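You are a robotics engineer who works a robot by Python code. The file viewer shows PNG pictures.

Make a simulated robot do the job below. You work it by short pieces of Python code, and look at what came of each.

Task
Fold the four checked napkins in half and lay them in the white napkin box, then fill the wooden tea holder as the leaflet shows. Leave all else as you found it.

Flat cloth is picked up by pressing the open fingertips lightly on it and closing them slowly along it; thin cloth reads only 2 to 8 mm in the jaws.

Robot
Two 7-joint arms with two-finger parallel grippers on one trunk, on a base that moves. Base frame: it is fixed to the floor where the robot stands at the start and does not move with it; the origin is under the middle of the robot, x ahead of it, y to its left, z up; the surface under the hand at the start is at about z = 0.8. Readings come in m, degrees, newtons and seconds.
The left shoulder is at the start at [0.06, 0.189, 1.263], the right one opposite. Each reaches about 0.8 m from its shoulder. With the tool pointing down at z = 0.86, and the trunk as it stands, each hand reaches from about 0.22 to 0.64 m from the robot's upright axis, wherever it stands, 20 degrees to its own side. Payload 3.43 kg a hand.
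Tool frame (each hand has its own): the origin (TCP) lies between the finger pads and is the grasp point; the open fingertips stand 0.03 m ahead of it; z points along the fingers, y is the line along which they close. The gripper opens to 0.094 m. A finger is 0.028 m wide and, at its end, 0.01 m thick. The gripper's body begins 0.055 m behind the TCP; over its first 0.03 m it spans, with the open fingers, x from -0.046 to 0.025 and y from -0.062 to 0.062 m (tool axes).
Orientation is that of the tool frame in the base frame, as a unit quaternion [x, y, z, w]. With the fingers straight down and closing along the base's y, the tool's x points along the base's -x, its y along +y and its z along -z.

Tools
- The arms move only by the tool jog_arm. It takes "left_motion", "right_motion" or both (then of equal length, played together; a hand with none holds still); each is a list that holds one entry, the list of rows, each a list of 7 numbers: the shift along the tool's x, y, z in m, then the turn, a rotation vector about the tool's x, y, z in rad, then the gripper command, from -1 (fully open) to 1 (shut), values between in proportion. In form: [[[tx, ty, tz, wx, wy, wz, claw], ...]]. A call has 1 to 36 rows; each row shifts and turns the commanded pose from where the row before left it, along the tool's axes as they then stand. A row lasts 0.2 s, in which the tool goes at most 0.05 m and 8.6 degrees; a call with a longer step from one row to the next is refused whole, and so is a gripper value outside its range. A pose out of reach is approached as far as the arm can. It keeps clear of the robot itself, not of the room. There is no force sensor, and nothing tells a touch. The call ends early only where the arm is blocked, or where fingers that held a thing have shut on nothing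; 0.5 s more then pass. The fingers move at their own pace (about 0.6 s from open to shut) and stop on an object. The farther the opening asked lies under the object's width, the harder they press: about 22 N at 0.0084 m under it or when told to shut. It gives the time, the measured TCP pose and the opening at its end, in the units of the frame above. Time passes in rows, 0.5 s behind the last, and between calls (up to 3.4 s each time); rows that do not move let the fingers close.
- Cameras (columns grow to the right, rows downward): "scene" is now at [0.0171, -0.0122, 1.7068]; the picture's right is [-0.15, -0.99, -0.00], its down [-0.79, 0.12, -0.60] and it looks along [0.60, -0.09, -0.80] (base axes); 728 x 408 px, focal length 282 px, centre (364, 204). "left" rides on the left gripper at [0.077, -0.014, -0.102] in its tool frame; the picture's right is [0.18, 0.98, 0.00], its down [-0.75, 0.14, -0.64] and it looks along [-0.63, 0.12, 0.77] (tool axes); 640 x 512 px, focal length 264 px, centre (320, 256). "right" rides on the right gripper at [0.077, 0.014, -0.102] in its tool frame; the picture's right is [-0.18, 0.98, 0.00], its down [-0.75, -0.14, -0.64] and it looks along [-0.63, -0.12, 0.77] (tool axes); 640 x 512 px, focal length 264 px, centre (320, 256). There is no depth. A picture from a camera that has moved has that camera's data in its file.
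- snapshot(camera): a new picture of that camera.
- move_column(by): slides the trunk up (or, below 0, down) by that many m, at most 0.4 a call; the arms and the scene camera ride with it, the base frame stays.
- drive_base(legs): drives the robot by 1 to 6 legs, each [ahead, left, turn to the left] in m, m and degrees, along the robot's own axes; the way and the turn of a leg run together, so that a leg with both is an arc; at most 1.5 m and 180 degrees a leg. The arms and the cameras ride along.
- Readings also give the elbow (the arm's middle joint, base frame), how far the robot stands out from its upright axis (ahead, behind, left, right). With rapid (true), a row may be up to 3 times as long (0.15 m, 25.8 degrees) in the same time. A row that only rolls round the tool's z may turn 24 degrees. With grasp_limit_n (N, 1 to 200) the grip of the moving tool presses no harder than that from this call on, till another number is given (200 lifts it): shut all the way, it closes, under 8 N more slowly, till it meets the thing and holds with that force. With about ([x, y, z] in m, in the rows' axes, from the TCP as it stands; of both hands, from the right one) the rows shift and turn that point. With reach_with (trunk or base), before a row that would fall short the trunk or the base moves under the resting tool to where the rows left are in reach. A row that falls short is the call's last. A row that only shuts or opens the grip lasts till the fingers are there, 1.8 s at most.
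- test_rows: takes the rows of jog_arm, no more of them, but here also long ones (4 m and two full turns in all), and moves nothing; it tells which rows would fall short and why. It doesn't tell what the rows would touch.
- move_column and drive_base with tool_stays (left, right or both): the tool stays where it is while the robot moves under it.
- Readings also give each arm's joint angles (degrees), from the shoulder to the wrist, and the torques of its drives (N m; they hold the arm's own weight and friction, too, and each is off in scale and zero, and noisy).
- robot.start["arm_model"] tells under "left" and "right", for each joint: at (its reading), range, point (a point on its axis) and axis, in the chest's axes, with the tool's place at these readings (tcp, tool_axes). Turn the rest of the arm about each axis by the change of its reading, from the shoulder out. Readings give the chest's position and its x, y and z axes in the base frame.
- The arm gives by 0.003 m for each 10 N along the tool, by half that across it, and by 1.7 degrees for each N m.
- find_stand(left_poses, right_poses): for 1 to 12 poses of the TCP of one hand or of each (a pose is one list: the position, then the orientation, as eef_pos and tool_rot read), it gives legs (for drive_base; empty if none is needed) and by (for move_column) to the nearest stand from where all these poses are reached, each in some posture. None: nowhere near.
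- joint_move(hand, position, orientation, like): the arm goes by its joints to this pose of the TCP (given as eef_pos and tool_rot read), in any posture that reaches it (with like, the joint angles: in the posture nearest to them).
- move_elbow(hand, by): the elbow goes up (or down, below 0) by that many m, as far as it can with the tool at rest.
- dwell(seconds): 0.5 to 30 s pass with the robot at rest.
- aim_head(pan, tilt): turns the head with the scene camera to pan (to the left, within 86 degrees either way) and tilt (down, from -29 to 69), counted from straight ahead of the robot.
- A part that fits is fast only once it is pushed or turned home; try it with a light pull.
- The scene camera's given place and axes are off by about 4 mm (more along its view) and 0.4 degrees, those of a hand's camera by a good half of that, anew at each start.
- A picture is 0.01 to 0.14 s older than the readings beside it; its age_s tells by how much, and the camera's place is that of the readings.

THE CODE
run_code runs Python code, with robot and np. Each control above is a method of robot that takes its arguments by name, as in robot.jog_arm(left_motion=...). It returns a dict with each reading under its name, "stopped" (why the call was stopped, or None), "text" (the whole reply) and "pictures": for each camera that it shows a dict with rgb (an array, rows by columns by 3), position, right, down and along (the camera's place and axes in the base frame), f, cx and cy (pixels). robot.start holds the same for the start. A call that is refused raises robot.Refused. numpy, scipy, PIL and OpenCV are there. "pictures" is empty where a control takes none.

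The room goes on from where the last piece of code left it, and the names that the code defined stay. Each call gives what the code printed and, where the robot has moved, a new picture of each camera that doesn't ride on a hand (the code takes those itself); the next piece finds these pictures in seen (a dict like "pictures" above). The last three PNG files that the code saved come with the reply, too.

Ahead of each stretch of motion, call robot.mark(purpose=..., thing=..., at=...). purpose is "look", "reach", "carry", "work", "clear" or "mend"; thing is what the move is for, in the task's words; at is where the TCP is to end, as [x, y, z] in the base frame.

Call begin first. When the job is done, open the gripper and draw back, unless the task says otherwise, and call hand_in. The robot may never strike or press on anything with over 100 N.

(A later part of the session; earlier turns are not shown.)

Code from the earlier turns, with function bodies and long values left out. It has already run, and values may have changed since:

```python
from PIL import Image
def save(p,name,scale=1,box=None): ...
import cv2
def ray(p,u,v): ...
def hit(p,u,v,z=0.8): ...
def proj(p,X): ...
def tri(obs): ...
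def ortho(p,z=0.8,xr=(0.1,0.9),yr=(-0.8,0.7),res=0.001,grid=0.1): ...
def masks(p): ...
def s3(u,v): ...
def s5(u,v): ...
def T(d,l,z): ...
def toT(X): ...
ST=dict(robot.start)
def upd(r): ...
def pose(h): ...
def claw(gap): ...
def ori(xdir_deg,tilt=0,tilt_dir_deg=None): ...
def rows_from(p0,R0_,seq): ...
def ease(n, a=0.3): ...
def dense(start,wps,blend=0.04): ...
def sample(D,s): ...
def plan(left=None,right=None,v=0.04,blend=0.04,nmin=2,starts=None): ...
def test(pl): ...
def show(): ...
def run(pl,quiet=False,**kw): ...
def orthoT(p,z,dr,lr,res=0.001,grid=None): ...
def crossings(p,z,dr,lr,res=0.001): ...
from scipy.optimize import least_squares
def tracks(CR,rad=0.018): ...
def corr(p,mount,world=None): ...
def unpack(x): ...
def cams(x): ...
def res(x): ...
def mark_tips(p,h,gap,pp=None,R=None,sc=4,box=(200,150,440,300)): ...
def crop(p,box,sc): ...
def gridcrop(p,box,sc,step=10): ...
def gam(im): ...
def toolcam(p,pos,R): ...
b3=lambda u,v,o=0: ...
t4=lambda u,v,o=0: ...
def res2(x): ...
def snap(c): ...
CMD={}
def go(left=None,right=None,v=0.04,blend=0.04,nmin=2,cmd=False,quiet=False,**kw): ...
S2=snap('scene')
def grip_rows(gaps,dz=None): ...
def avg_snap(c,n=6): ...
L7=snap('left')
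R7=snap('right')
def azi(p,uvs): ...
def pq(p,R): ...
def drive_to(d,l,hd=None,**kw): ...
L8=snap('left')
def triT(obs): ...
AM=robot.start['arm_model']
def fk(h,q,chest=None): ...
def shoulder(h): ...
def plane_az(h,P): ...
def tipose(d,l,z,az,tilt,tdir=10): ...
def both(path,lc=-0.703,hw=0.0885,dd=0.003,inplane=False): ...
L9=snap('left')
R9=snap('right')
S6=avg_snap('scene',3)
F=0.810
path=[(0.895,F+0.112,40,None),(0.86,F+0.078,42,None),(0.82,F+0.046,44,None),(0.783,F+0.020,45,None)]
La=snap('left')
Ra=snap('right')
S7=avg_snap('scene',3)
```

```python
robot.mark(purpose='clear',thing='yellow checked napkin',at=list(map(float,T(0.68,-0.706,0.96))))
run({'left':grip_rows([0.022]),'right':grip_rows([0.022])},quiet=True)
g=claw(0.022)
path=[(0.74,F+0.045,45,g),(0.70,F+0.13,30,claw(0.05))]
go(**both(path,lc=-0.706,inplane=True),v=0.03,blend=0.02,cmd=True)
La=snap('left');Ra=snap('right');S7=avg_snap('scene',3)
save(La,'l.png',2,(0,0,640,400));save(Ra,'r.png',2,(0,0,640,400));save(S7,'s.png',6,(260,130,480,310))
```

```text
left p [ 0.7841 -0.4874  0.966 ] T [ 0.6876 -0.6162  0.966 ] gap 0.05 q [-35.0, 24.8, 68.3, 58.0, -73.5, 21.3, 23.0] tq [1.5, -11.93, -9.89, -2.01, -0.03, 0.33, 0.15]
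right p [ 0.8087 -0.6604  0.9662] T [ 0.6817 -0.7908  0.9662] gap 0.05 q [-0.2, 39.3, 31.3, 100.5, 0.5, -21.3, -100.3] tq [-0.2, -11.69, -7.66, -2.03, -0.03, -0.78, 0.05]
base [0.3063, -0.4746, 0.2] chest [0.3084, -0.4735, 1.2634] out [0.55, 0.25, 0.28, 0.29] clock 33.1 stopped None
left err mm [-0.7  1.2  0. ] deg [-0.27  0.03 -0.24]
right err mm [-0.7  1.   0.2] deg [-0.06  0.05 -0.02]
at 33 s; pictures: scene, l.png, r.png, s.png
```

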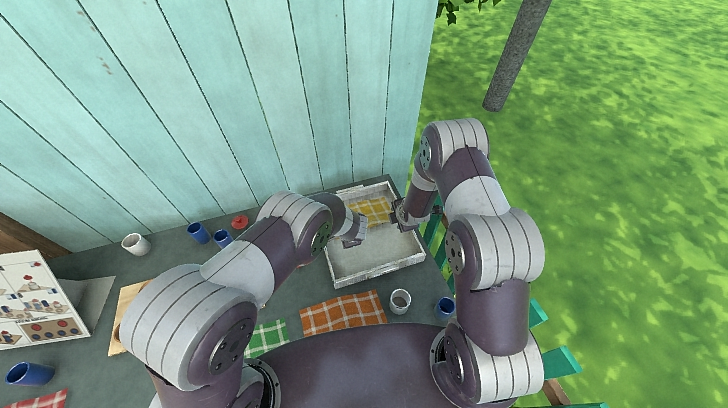

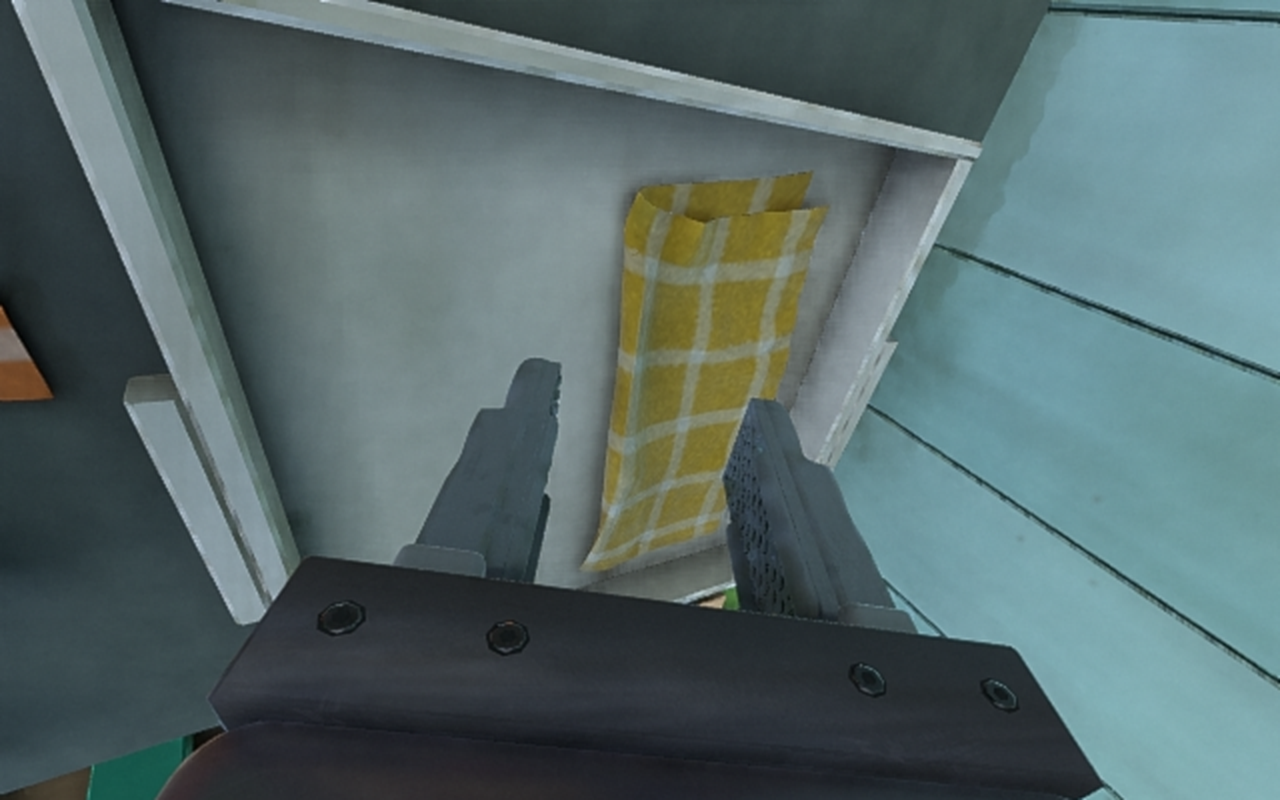

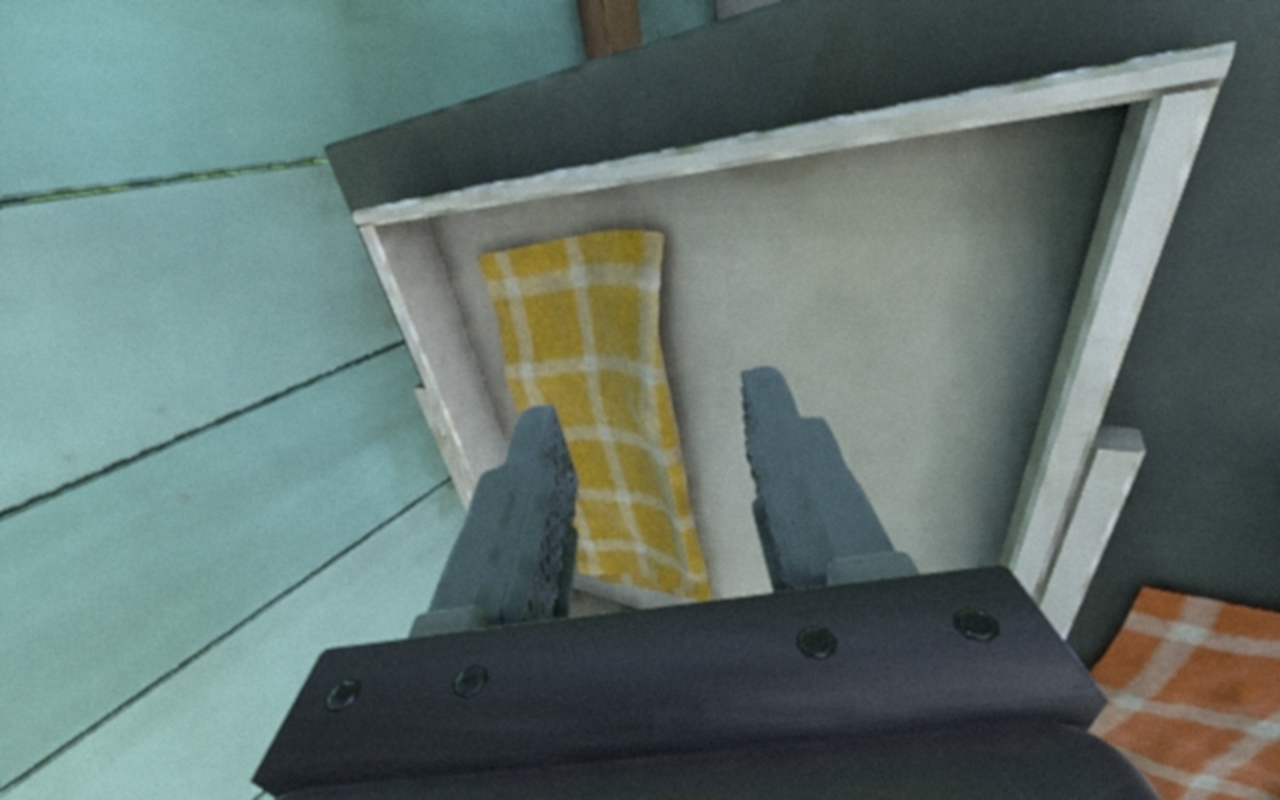

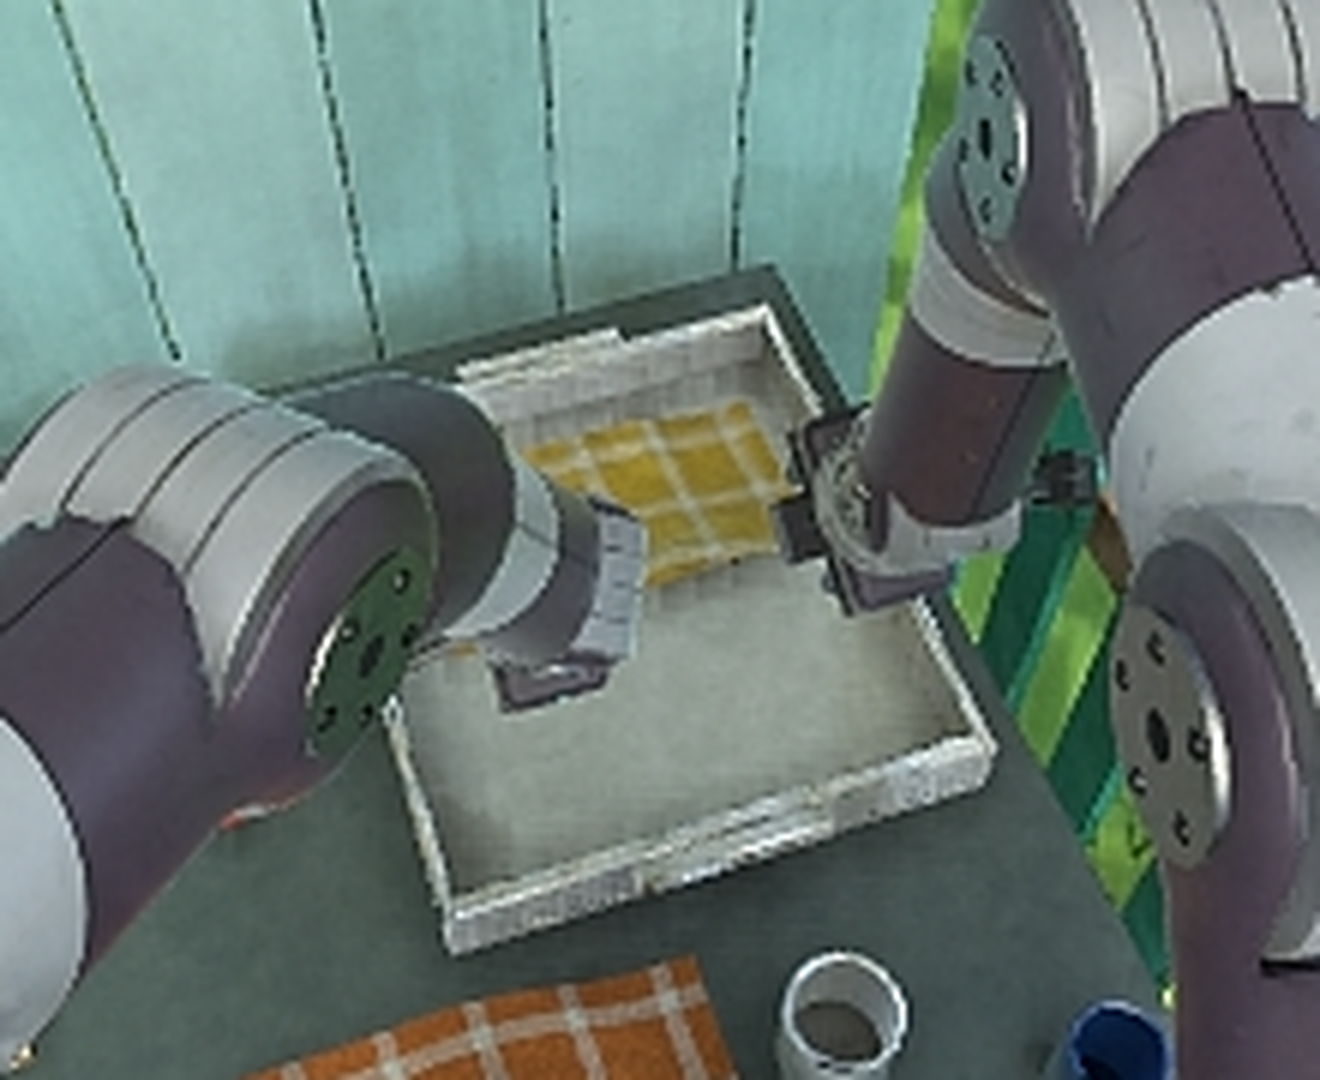

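```python
Image.fromarray(np.hstack([orthoT(p,0.815,(0.56,0.96),(-0.88,-0.52),res=0.0006,grid=0.05) for p in(La,Ra)])).save('box1.png')
robot.mark(purpose='reach',thing='red checked napkin',at=list(map(float,T(0.425,0.33,0.831))))
bx=toT([*ST['robot x, y, heading'][:2],0]);off=np.array([bx[0]-0.08,bx[1]-0.20])
pl=dict(left=[(T(0.428+off[0],0.418+off[1],0.96),ori(99),claw(0.06))],right=[(T(0.422+off[0],0.241+off[1],0.96),ori(-81),claw(0.06))])
test(plan(**pl))
go(**pl,cmd=True)
r=drive_to(0.08,0.20)
Lb=snap('left');Rb=snap('right');S8=avg_snap('scene',4)
Image.fromarray(np.hstack([orthoT(p,0.803,(0.27,0.58),(0.17,0.49),res=0.0006,grid=0.05) for p in(Lb,Rb,S8)])).save('a.png')
Image.fromarray(np.vstack([Lb['rgb'],Rb['rgb']])).save('b.png')
```

```text
11 rows: right hand would fall short: row 8, 9, 10, 11 (row 8: joint 7 at its end (1 is at the shoulder); short by 0.025 m and 2.0 degrees; no clear posture reaches the last pose from here; it does with the base -0.1 m ahead and 0.0 to the left and the trunk moved by -0.15; it does with the tool turned by [24.0, -18.0, 0.0] degrees about the base axes; with reach_with the robot looks for a place from which the rows are in reach)
left p [ 0.6474 -0.2594  0.9609] T [ 0.5925 -0.3679  0.9609] gap 0.0581 q [4.3, 11.5, 62.2, 99.9, -84.9, 0.5, -0.4] tq [1.43, -8.67, -7.53, 0.55, 0.16, 0.11, 0.09]
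right p [ 0.6846 -0.4561  0.9612] T [ 0.595  -0.5681  0.9612] gap 0.0561 q [-35.5, 58.9, -11.3, 124.0, 101.0, -5.2, -165.3] tq [-0.1, -12.74, -6.65, -1.41, -0.09, -0.23, 0.13]
base [0.3063, -0.4746, 0.2] chest [0.308, -0.4719, 1.2635] out [0.42, 0.25, 0.31, 0.28] clock 36.1 stopped None
left err mm [ 36.2 -59.9   0.9] deg [ 0.98 -6.27  0.18]
right err mm [ 48.6 -81.3   1.2] deg [ 0.05 -8.95  0.52]
leg [-0.26   0.686  0.   ]
left p [0.3941 0.4272 0.9609] T [0.4623 0.3523 0.9609] gap 0.0581 q [4.3, 11.7, 62.0, 99.9, -84.9, 0.5, -0.4] tq [1.96, -8.84, -7.27, -0.08, 0.01, 0.06, 0.08]
right p [0.4296 0.2299 0.9612] T [0.463  0.1518 0.9612] gap 0.0561 q [-35.4, 58.9, -11.2, 124.0, 100.7, -5.2, -165.1] tq [-0.76, -12.73, -6.46, -1.54, 0.0, -0.27, 0.13]
base [0.0487, 0.2201, -0.5] chest [0.0525, 0.2177, 1.2635] out [0.43, 0.24, 0.31, 0.28] clock 40.2 stopped None
base T [0.0862 0.2083 0.    ]
at 40 s; pictures: scene, box1.png, a.png, b.png
```

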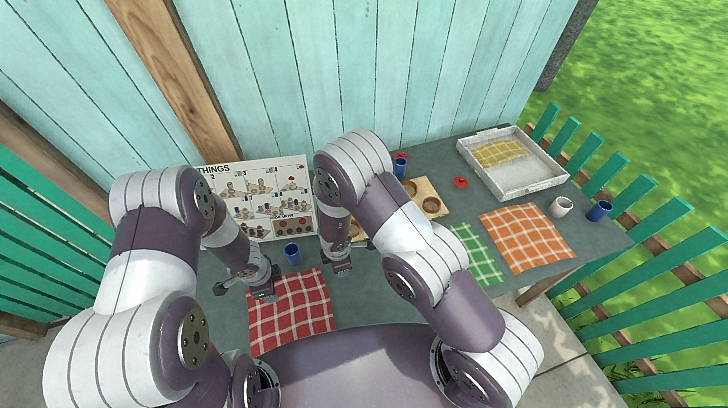

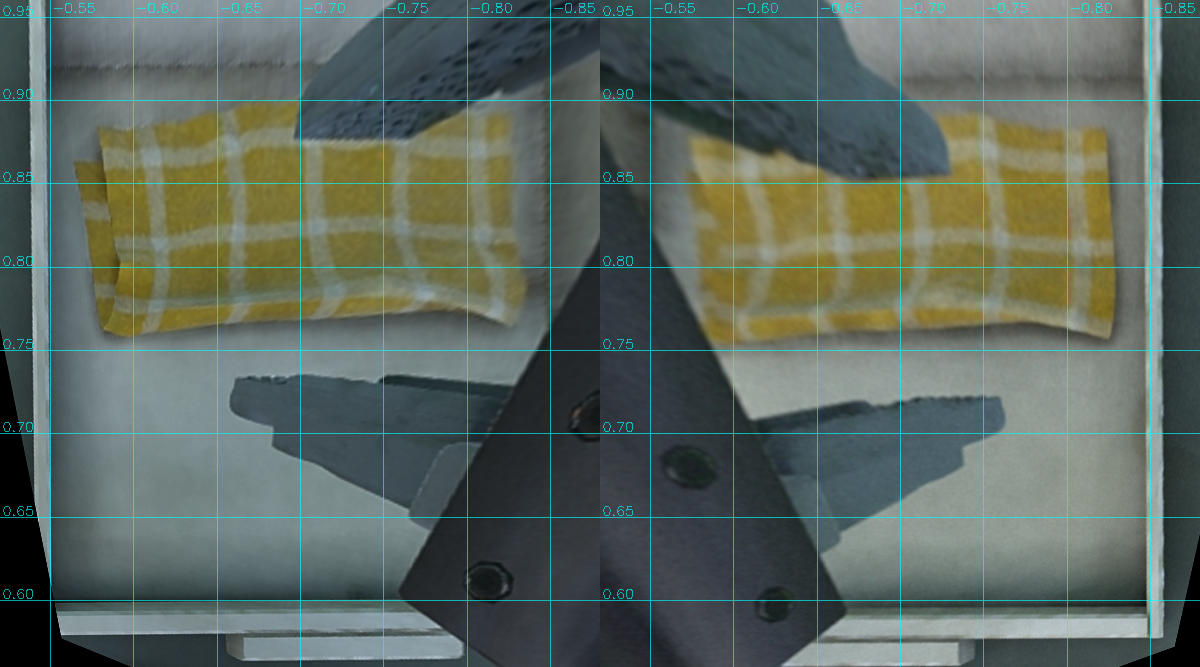

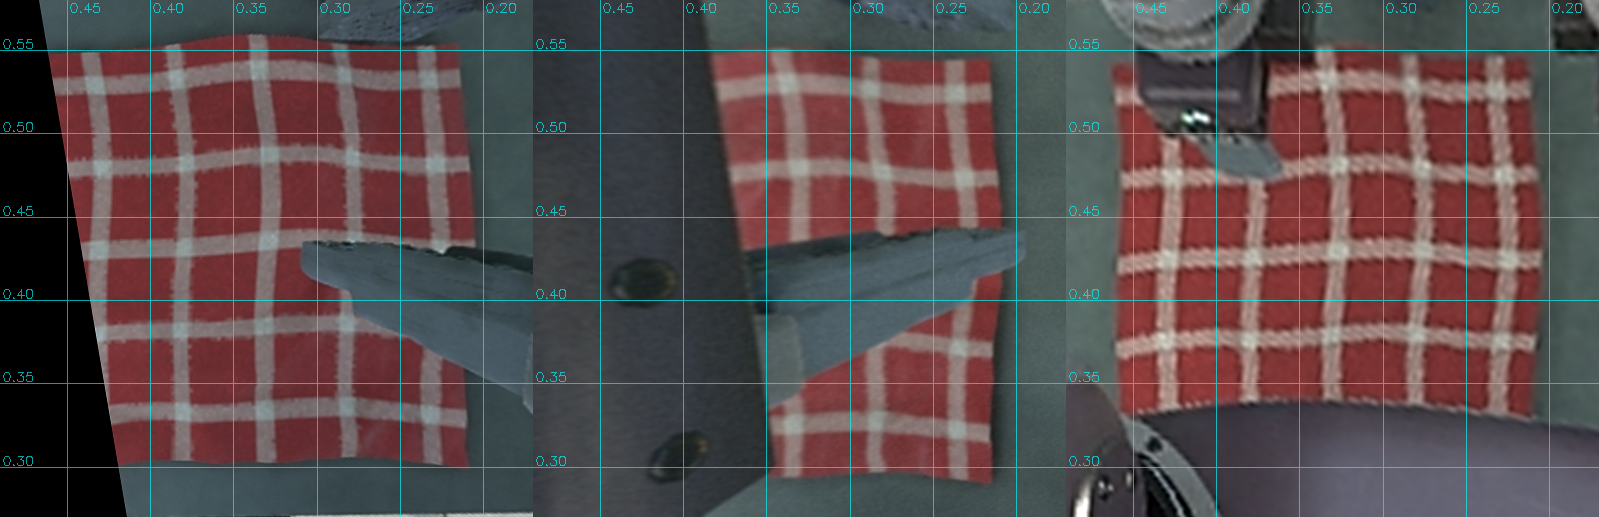

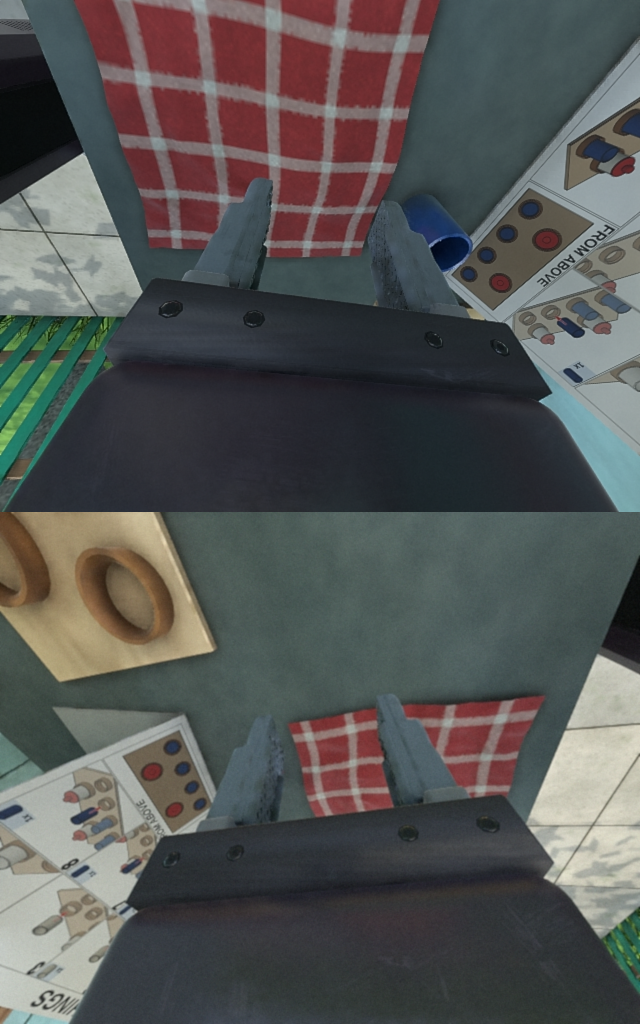

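```python
save(S8,'s.png',10,(185,148,325,250))
# rectify the leaflet plane
c1=tri([(S8,305,153),(S2,100+1125/8,145+42/8)]);print('top right',c1)
c2=tri([(S8,318,233.5),(L7,1064/2,206/2),(R7,455/2,567/2)]);print('bottom right',c2)
c3=hit(S2,100+342/8,145+798/8,0.802);print('bottom left',c3)
br=c2[0];tr_=c1[0];ux=(br-c3);ux[2]=0;Wd=np.linalg.norm(ux);ux/=Wd;uy=tr_-br;uy-=ux*(uy@ux);Hd=np.linalg.norm(uy);uy/=Hd;print(Wd,Hd)
def leaf(p,res=0.0004):
    a=np.arange(-0.01,Wd+0.01,res);b=np.arange(Hd+0.01,-0.01,-res);A,B=np.meshgrid(a,b)
    P=br+(A-Wd)[...,None]*ux+B[...,None]*uy
    uv=proj(p,P).astype(np.float32);w=(P-np.array(p['position']))@np.array(p['along']);uv[w<0.01]=-100
    return cv2.remap(p['rgb'],uv[...,0]-.5,uv[...,1]-.5,cv2.INTER_CUBIC)
Image.fromarray(np.hstack([gam(leaf(Lb)),gam(leaf(Rb))])).save('a.png')
def ok(pl):
    r=robot.test_rows(**{h+'_motion':[rows[:36]] for h,rows in pl.items()});g='every row is in reach' in r['text']
    if not g: print(len(next(iter(pl.values()))),'rows:',r['text'])
    return g
pl=plan(left=[(T(0.426,0.420,0.90),ori(99.5),claw(0.06)),(T(0.426,0.420,0.84),ori(99.5))],right=[(T(0.42,0.246,0.90),ori(-80.5),claw(0.06)),(T(0.42,0.246,0.84),ori(-80.5))])
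print(ok(pl))
```

```text
top right (array([0.7808, 0.3004, 1.069 ]), [array([0. , 0.8]), array([-0. , -0.7])])
bottom right (array([0.6278, 0.2987, 0.8102]), [array([0.4, 0.5]), array([-2.7, -1.8]), array([-2.7,  1.6])])
bottom left [0.6284 0.7216 0.802 ]
0.4228492309591197 0.3007046171720528
6 rows: right hand would fall short: row 2, 3, 4 (row 2: joint 7 at its end (1 is at the shoulder); short by 0.034 m and 3.0 degrees; another posture of the arm reaches the last pose; with reach_with the robot looks for a place from which the rows are in reach)
False
at 40 s; pictures: scene, s.png
```

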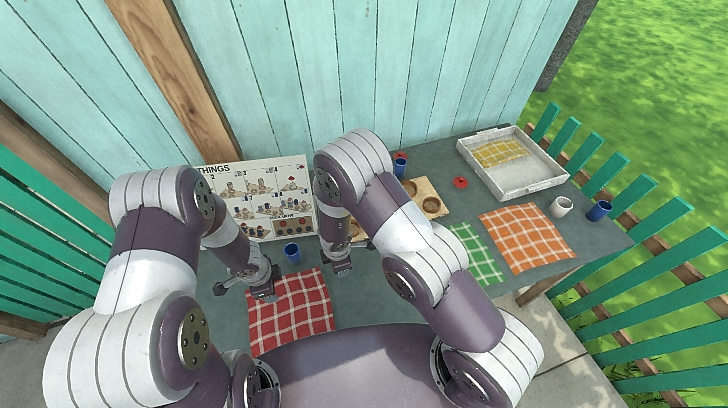

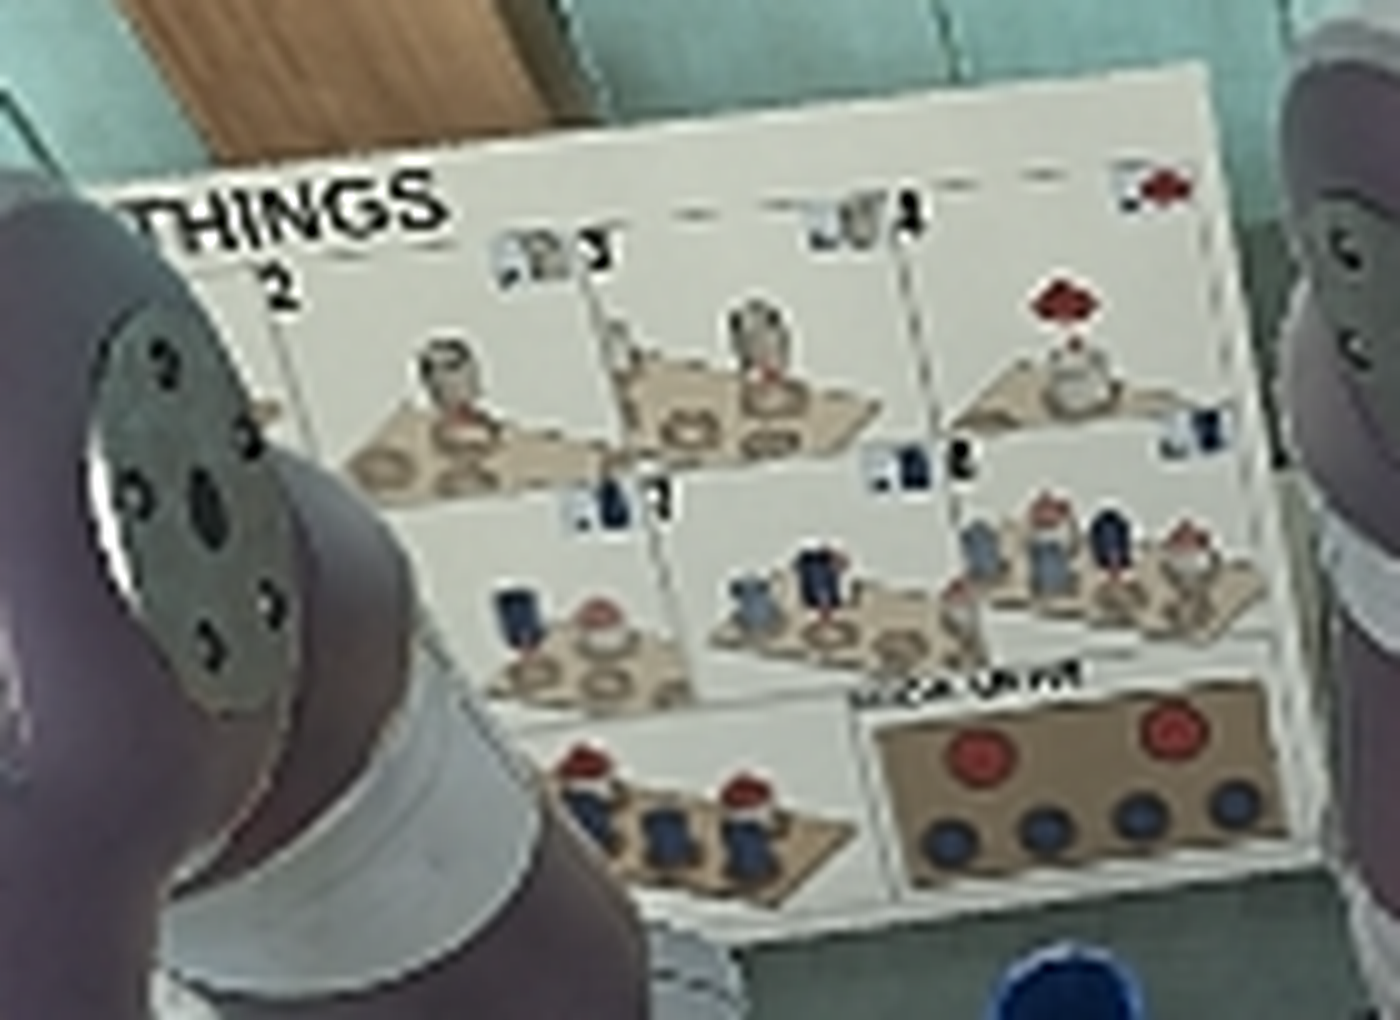

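View /workdir/runs/start0/a.png

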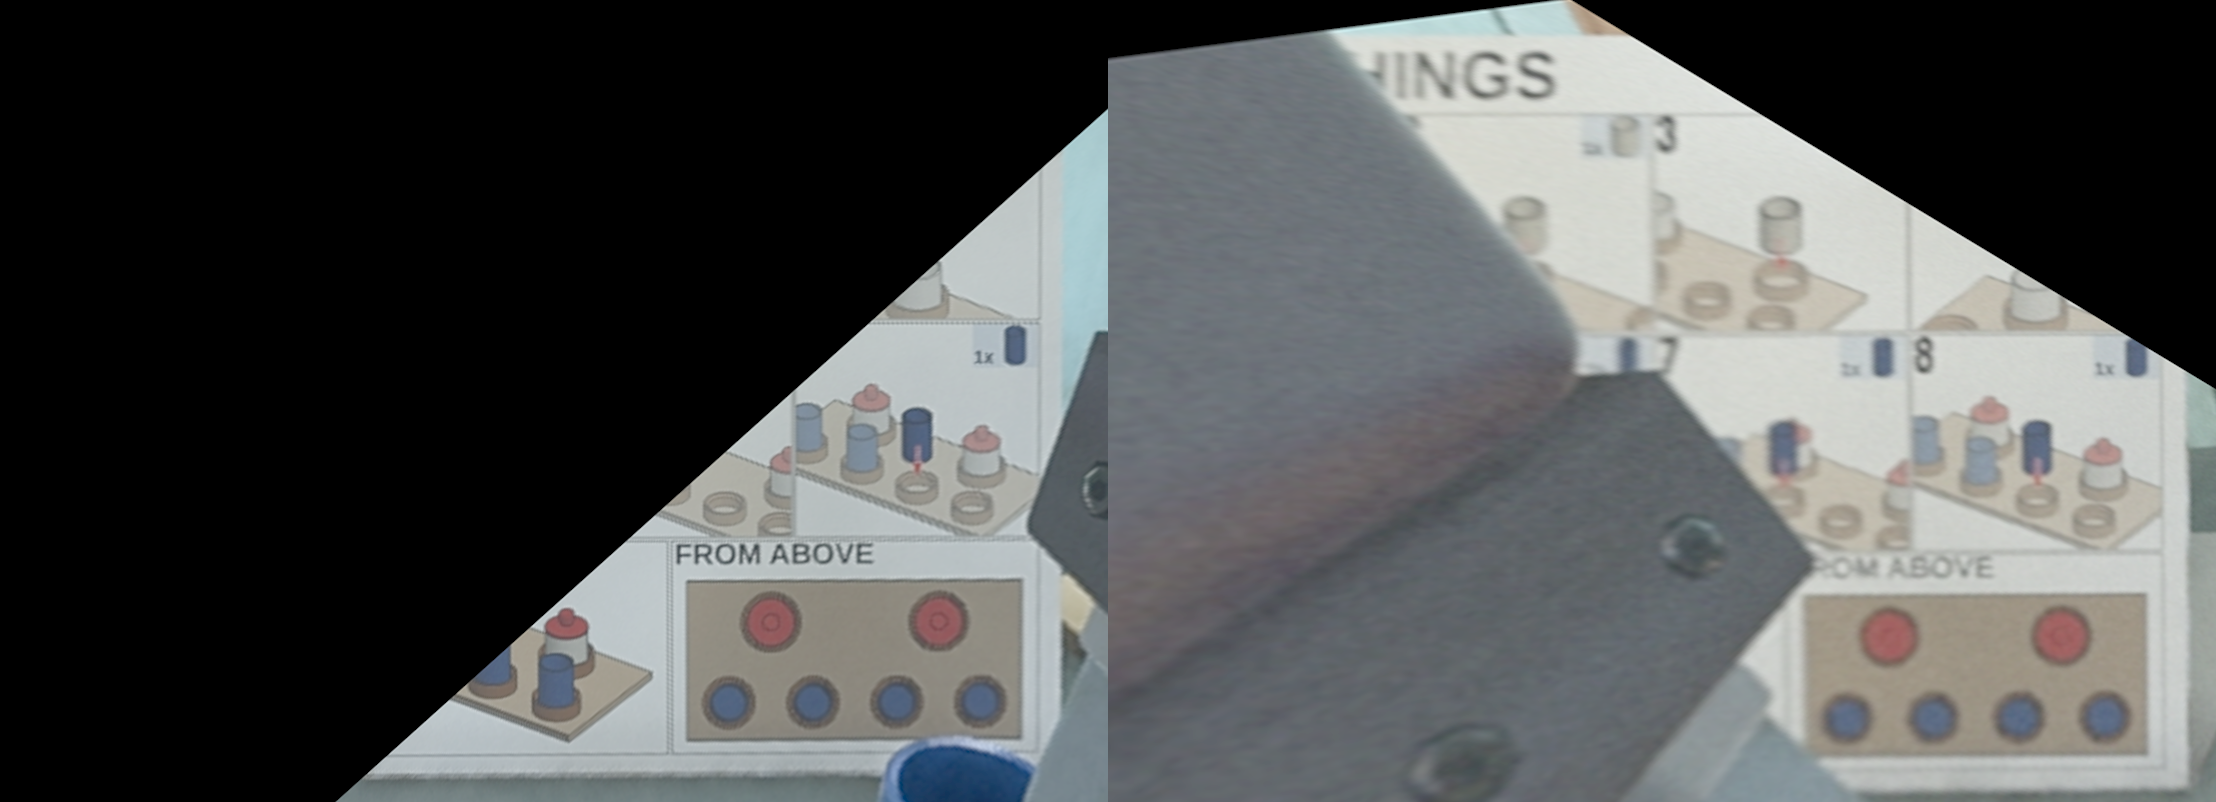

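```python
def ptilt(h,P,az,t,g=None):
    return (np.array(P),ori(az,t,plane_az(h,P)),g)
pr=pose('right')[0];tr=T(0.42,0.246,0.88)
pL=pose('left')[0];tl=T(0.426,0.420,0.88)
for t1 in(8,11,14,18):
  for f in(0.15,0.3):
    wr=[ptilt('right',pr+(tr-pr)*s,-81,t1*(1-s)/(1-f),claw(0.06)) for s in np.linspace(f,1,4)]
    pl=plan(left=[(tl,ori(99.5),claw(0.06))],right=wr,v=0.03,blend=0.0)
    print(t1,f,len(pl['left']),ok(pl))
```

```text
6 rows: right hand would fall short: row 3, 4, 5, 6 (row 3: the arm can't take that pose from this posture; short by 0.016 m and 1.0 degrees; another posture of the arm reaches the last pose; with reach_with the robot looks for a place from which the rows are in reach)
8 0.15 6 False
6 rows: right hand would fall short: row 4, 5, 6 (row 4: the arm can't take that pose from this posture; short by 0.027 m and 2.0 degrees; another posture of the arm reaches the last pose; with reach_with the robot looks for a place from which the rows are in reach)
8 0.3 6 False
7 rows: right hand would fall short: row 5, 6, 7 (row 5: the arm can't take that pose from this posture; short by 0.023 m and 2.0 degrees; another posture of the arm reaches the last pose; with reach_with the robot looks for a place from which the rows are in reach)
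11 0.15 7 False
11 0.3 6 True
7 rows: right hand would fall short: row 5, 6, 7 (row 5: the arm can't take that pose from this posture; short by 0.007 m and 1.0 degrees; another posture of the arm reaches the last pose; with reach_with the robot looks for a place from which the rows are in reach)
14 0.15 7 False
7 rows: right hand would fall short: row 5 (row 5: the arm can't take that pose from this posture; short by 0.004 m and 1.0 degrees; another posture of the arm reaches the last pose; with reach_with the robot looks for a place from which the rows are in reach)
14 0.3 7 False
18 0.15 8 True
7 rows: right hand would fall short: row 6, 7 (row 6: the arm can't take that pose from this posture; short by 0.017 m and 3.0 degrees; another posture of the arm reaches the last pose; with reach_with the robot looks for a place from which the rows are in reach)
18 0.3 7 False
at 40 s; pictures: scene
```

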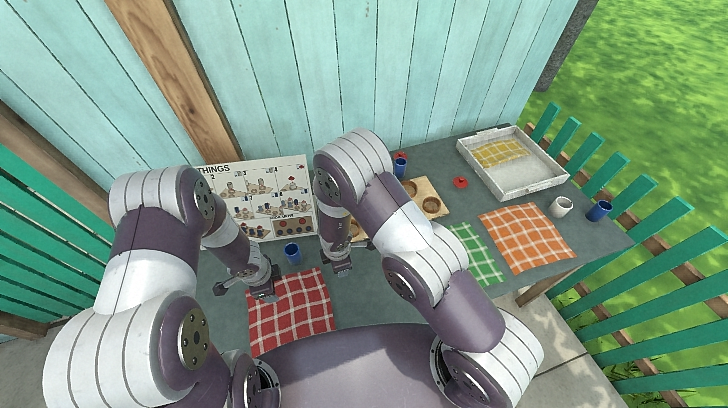

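```python
def ik(h,P,R,q0,w3=None,chest=None):
    rng=np.array(AM[h]['range'])
    def f(q):
        p,Q,_=fk(h,q,chest);return np.r_[(p-P)*1000,np.degrees((Q*R.inv()).as_rotvec())*3,(q-np.array(q0))*0.002,(q[2]-(q0[2] if w3 is None else w3))*0.05]
    s=least_squares(f,np.clip(q0,rng[:,0]+1,rng[:,1]-1),bounds=(rng[:,0],rng[:,1]));return s.x,np.abs(s.fun[:6]).max()
tl=T(0.426,0.420,0.885);tr=T(0.420,0.246,0.885)
ql,e=ik('left',tl,ori(99.5),[15,30,55,100,0,-5,-95]);print(ql.round(1),e)
qr,e=ik('right',tr,ori(-80.5),[-45,55,22,90,0,12,-55]);print(qr.round(1),e)
def jm(h,P,R,q):
    r=upd(robot.joint_move(hand=h,position=list(map(float,P)),orientation=list(map(float,R.as_quat())),like=list(map(float,q))));CMD.pop(h,None);return r
for h,q in(('left',ql),('right',qr)):
    q0=np.array(ST[h+'_joint angles']);print(h,[toT(fk(h,q0+(q-q0)*s)[0]).round(3) for s in(0.25,0.5,0.75)])
```

```text
[ 19.3  34.2  55.   98.1   0.   -7.3 -99.5] 3.657511013153808e-05
[-47.9  57.   22.   88.6   0.   12.4 -52. ] 1.7533856265727203e-05
left [array([0.452, 0.366, 0.943]), array([0.445, 0.38 , 0.924]), array([0.437, 0.398, 0.905])]
right [array([0.464, 0.195, 0.945]), array([0.452, 0.228, 0.926]), array([0.434, 0.244, 0.905])]
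at 40 s; pictures: none, as the robot has not moved
```

```python
jm('left',tl,ori(99.5),ql);jm('right',tr,ori(-80.5),qr);show()
Lb=snap('left');Rb=snap('right')
Image.fromarray(np.hstack([orthoT(p,0.803,(0.27,0.58),(0.17,0.49),res=0.0005,grid=0.05) for p in(Lb,Rb)])).save('a.png')
Image.fromarray(np.hstack([Lb['rgb'],Rb['rgb']])).save('b.png')
def midline(p,l,dr=(0.26,0.60),z=0.803,w=0.008):
    im=orthoT(p,z,dr,(l-w,l+w),res=0.001);hsv=cv2.cvtColor(im,cv2.COLOR_RGB2HSV)
    m=((hsv[...,1]>110)).mean(1)>0.5;i=np.nonzero(m)[0]
    return dr[1]-i.min()*0.001,dr[1]-(i.max()+1)*0.001
for p,l in((Lb,0.41),(Rb,0.255)): a,b=midline(p,l);print(a,b,(a+b)/2)
```

```text
left p [0.3471 0.488  0.8846] T [0.4266 0.4203 0.8846] gap 0.0581 q [19.3, 33.5, 55.1, 98.7, -0.2, -7.4, -99.2] tq [1.48, -9.64, -6.44, 1.5, 0.11, 0.07, 0.14]
right p [0.3705 0.3154 0.8849] T [0.4196 0.2463 0.8849] gap 0.0561 q [-47.9, 73.2, -11.4, 108.8, 1.4, 9.4, -53.5] tq [0.04, -13.7, -7.4, -1.48, 0.03, -0.2, 0.01]
base [0.0487, 0.2202, -0.5] chest [0.0521, 0.2196, 1.2616] out [0.37, 0.24, 0.37, 0.28] clock 44.8 stopped None
0.5479999999999999 0.26699999999999996 0.4075
0.5429999999999999 0.297 0.41999999999999993
at 45 s; pictures: scene, a.png, b.png
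```

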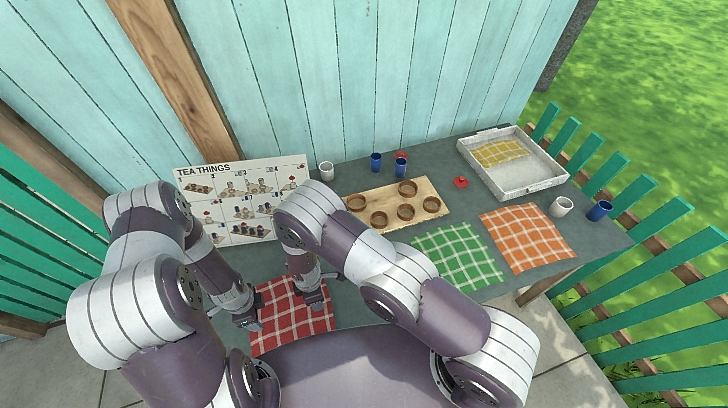

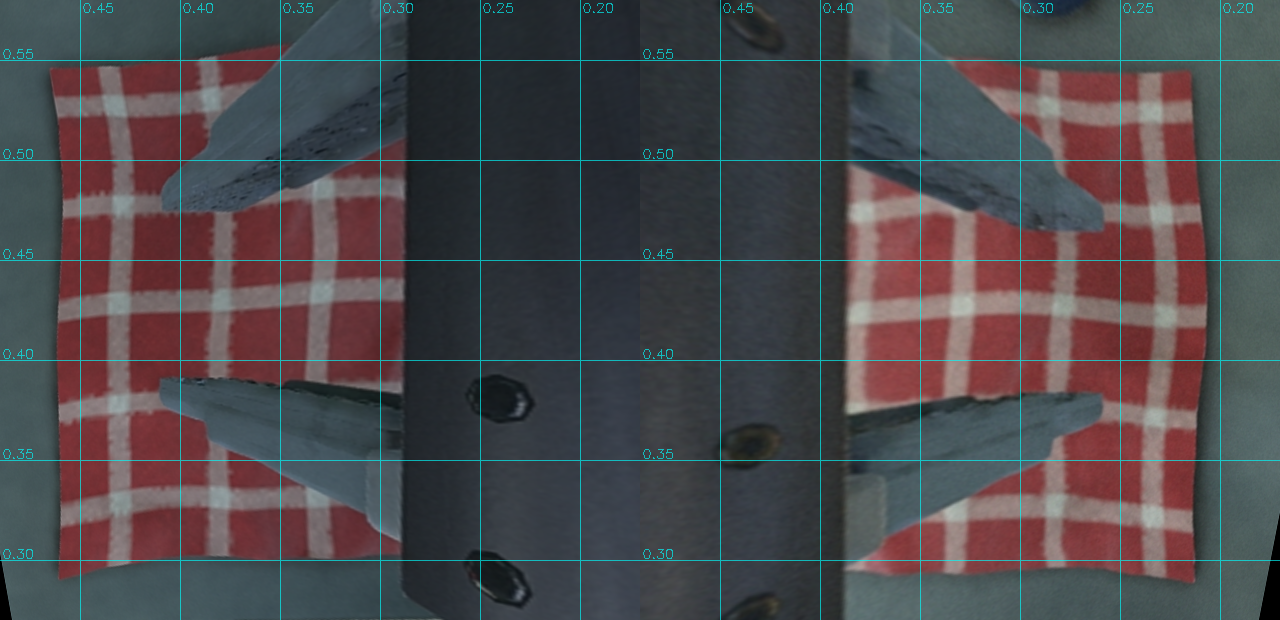

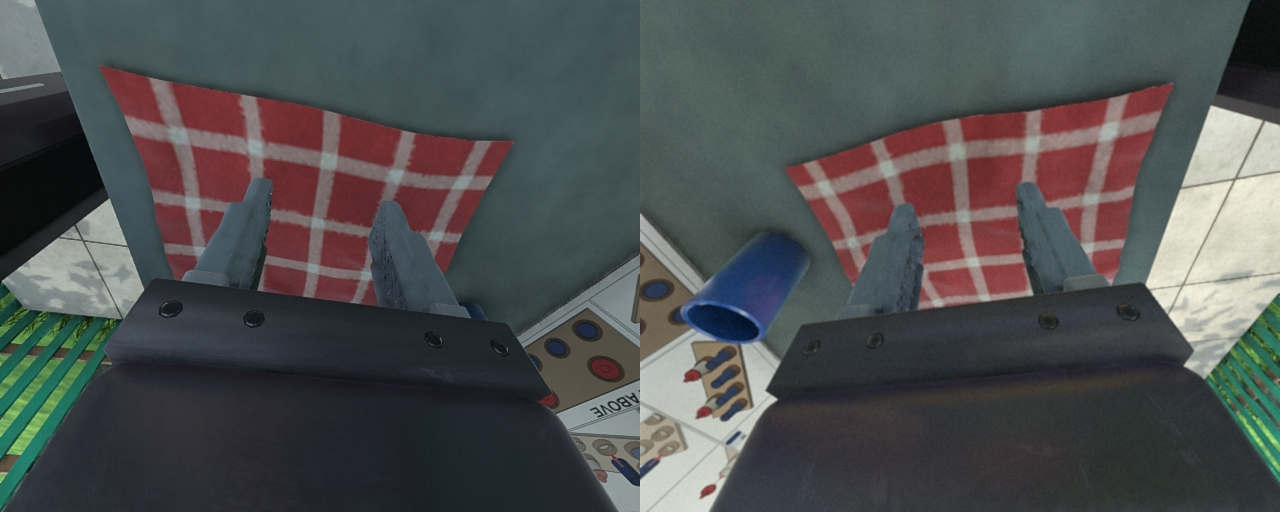

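```python
def gosafe(left=None,right=None,v=0.04,blend=0.04,nmin=2,cmd=True,**kw):
    pl=plan(left,right,v=v,blend=blend,nmin=nmin,starts=CMD if cmd else None)
    if not ok(pl): raise RuntimeError('not in reach')
    return go(left,right,v=v,blend=blend,nmin=nmin,cmd=cmd,**kw)
def pinch():
    gs=[0.053,0.047,0.041,0.035,0.029,0.023,0.017,0.012,None]
    run({'left':grip_rows(gs),'right':grip_rows(gs)})
g=claw(0.06)
gosafe(left=[(T(0.424,0.423,0.85),ori(100),g),(T(0.424,0.423,0.8285),ori(100),g)],right=[(T(0.420,0.246,0.85),ori(-80),g),(T(0.420,0.246,0.829),ori(-80),g)],v=0.015)
zl,zr=pose('left')[0][2],pose('right')[0][2]
print(zl,zr)
if zl>0.8298 and zr>0.8303:
    robot.mark(purpose='work',thing='red checked napkin',at=list(map(float,T(0.44,0.334,1.03))))
    pinch()
Lc=snap('left');Rc=snap('right')
Image.fromarray(np.vstack([crop(Lc,(80,60,560,320),2),crop(Rc,(80,60,560,320),2)])).save('a.png')
```

```text
left p [0.3436 0.4899 0.8308] T [0.4235 0.4228 0.8308] gap 0.0575 q [19.9, 44.9, 56.7, 89.1, 1.2, -11.0, -100.7] tq [1.79, -9.28, -4.41, 2.11, 0.11, 0.06, 0.17]
right p [0.3719 0.3154 0.8316] T [0.421  0.246  0.8316] gap 0.0598 q [-47.9, 81.8, -9.9, 100.6, -0.7, 7.5, -51.4] tq [-0.38, -11.24, -5.56, -0.81, -0.05, 0.01, 0.07]
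base [0.0487, 0.2201, -0.5] chest [0.0516, 0.2187, 1.2619] out [0.38, 0.24, 0.37, 0.28] clock 46.5 stopped None
left err mm [-0.5 -0.3  2.3] deg [ 0.18 -0.15 -0.02]
right err mm [1.  0.2 2.6] deg [-0.07 -0.09 -0.34]
0.8308 0.8316
left p [0.3427 0.4897 0.8307] T [0.4225 0.4228 0.8307] gap 0.001 q [19.7, 44.9, 56.6, 89.1, 2.0, -10.7, -101.3] tq [0.59, -9.16, -4.72, 1.65, 0.03, -0.1, 0.13]
right p [0.3703 0.3151 0.8313] T [0.4194 0.246  0.8313] gap 0.002 q [-48.1, 81.7, -9.7, 100.9, -3.5, 7.1, -48.5] tq [0.39, -11.88, -6.41, -1.72, -0.08, -0.36, 0.07]
base [0.0487, 0.2202, -0.5] chest [0.0508, 0.2193, 1.2617] out [0.38, 0.24, 0.37, 0.28] clock 56.6 stopped None
at 57 s; pictures: scene, a.png
```

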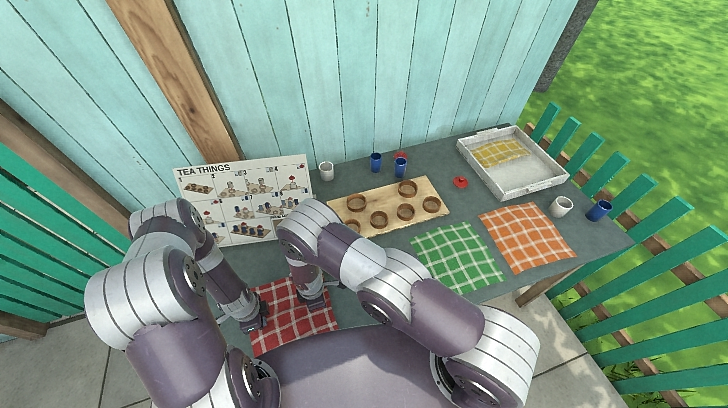

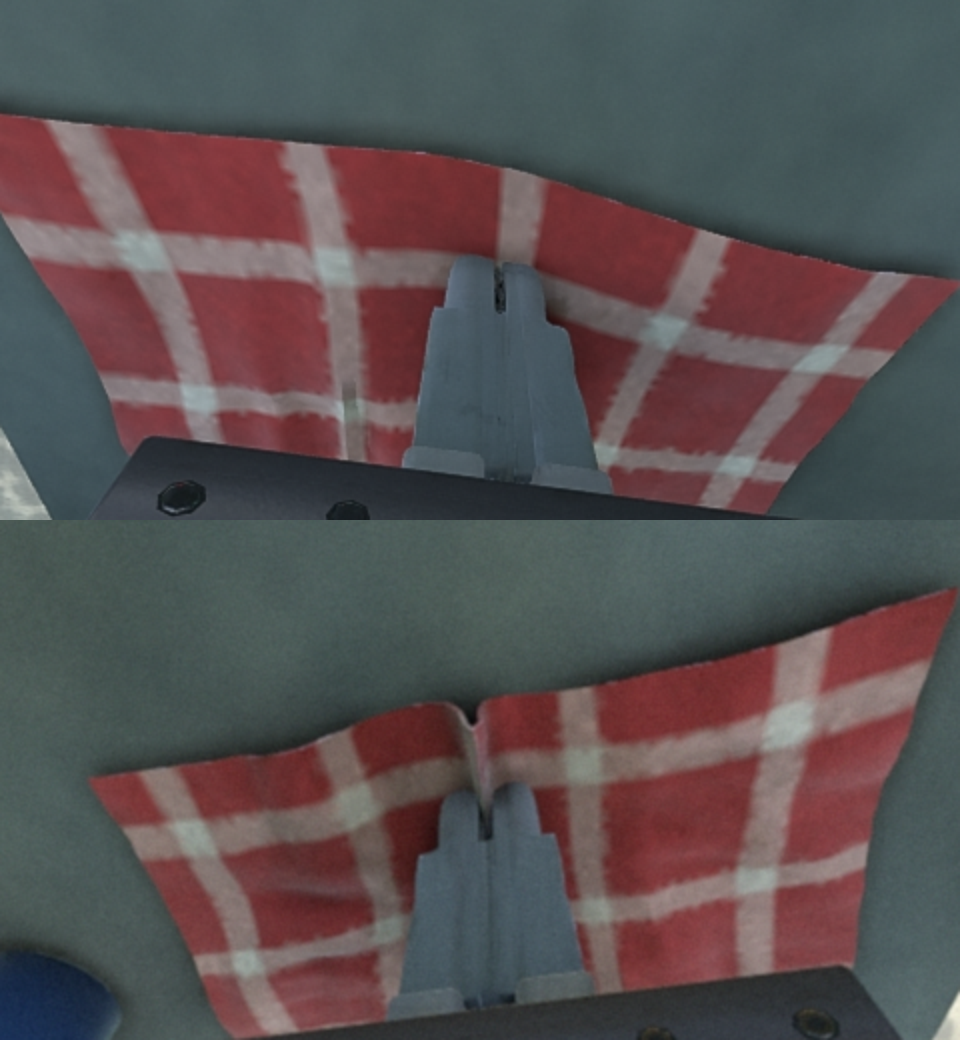

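```python
robot.mark(purpose='mend',thing='red checked napkin',at=list(map(float,T(0.424,0.42,0.831))))
gosafe(left=[(T(0.424,0.423,0.84),ori(100),1.0),(T(0.424,0.421,0.852),ori(100),claw(0.06))],v=0.008,blend=0)
Lc=snap('left')
Image.fromarray(orthoT(Lc,0.803,(0.27,0.58),(0.29,0.51),res=0.0004,grid=0.05)).save('a.png');save(Lc,'l.png',2,(0,0,640,340))
```

```text
left p [0.344  0.4887 0.8529] T [0.4236 0.4215 0.8529] gap 0.0598 q [19.4, 40.2, 56.3, 93.1, 1.7, -9.6, -100.7] tq [0.69, -9.29, -5.48, 1.49, 0.17, 0.14, 0.1]
right p [0.3704 0.315  0.8313] T [0.4195 0.2459 0.8313] gap 0.002 q [-47.9, 81.7, -9.7, 101.0, -0.8, 7.0, -51.3] tq [0.51, -12.03, -6.45, -1.89, -0.01, -0.7, 0.09]
base [0.0487, 0.2202, -0.5] chest [0.0511, 0.2195, 1.2617] out [0.38, 0.24, 0.37, 0.28] clock 57.7 stopped None
left err mm [-0.5  0.5  0.9] deg [ 0.16  0.01 -0.02]
at 58 s; pictures: scene, a.png, l.png
```

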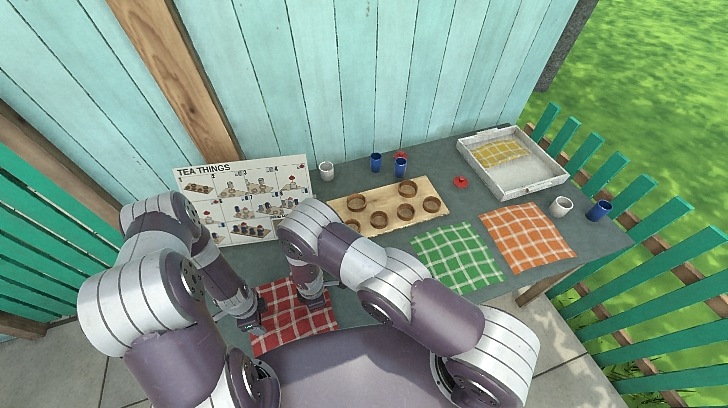

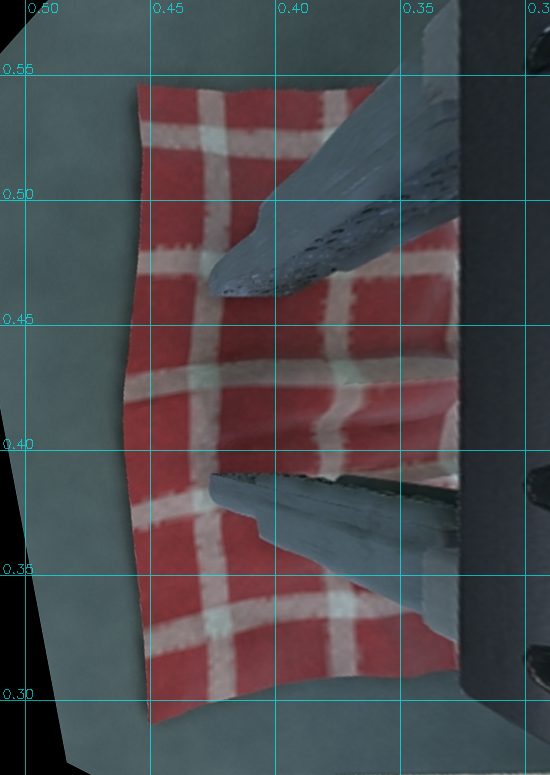

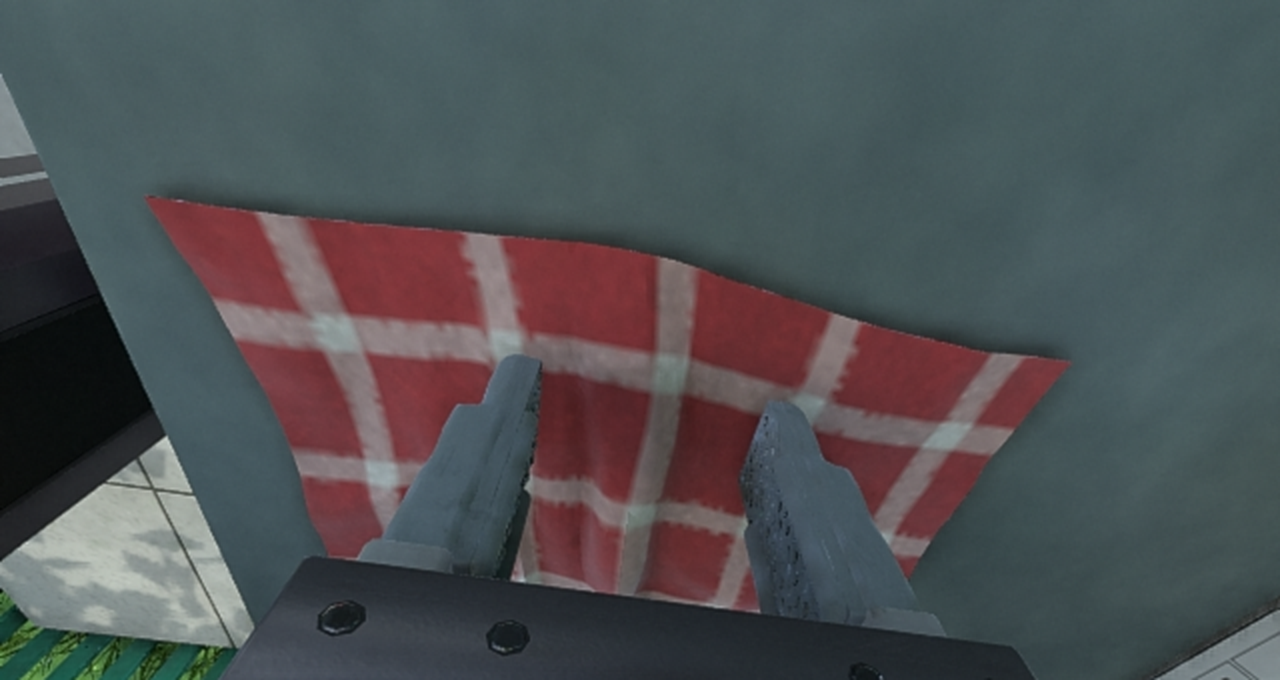

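```python
gosafe(left=[(T(0.4235,0.417,0.8268),ori(100),claw(0.06))],v=0.01)
run({'left':grip_rows([0.055,0.05,0.045,0.04])})
Lc=snap('left');save(Lc,'l.png',2,(0,0,640,340))
```

```text
left p [0.3438 0.4848 0.8308] T [0.4228 0.4177 0.8308] gap 0.0598 q [18.5, 45.0, 56.7, 89.1, 1.9, -11.0, -99.9] tq [-0.56, -6.78, -2.98, 1.64, -0.25, 0.03, 0.16]
right p [0.3703 0.315  0.8314] T [0.4194 0.2459 0.8314] gap 0.002 q [-47.9, 81.7, -9.7, 100.9, -1.1, 7.0, -51.1] tq [-0.04, -12.36, -6.35, -1.02, -0.02, -0.42, 0.15]
base [0.0487, 0.2202, -0.5] chest [0.0505, 0.2193, 1.262] out [0.38, 0.24, 0.37, 0.28] clock 58.9 stopped None
left err mm [-0.9  0.6  4. ] deg [ 0.25 -0.06  0.14]
left p [0.3441 0.4844 0.8308] T [0.423  0.4173 0.8308] gap 0.0408 q [18.5, 44.9, 56.8, 89.1, 1.8, -11.0, -99.9] tq [1.1, -8.38, -3.79, 1.75, 0.01, 0.03, 0.11]
right p [0.3704 0.315  0.8313] T [0.4195 0.2459 0.8313] gap 0.002 q [-48.0, 81.7, -9.7, 100.9, -1.1, 7.0, -51.1] tq [0.22, -11.66, -6.47, -2.12, -0.07, -0.44, 0.09]
base [0.0487, 0.2202, -0.5] chest [0.0505, 0.219, 1.2617] out [0.38, 0.24, 0.37, 0.28] clock 60.7 stopped None
at 61 s; pictures: scene, l.png
```

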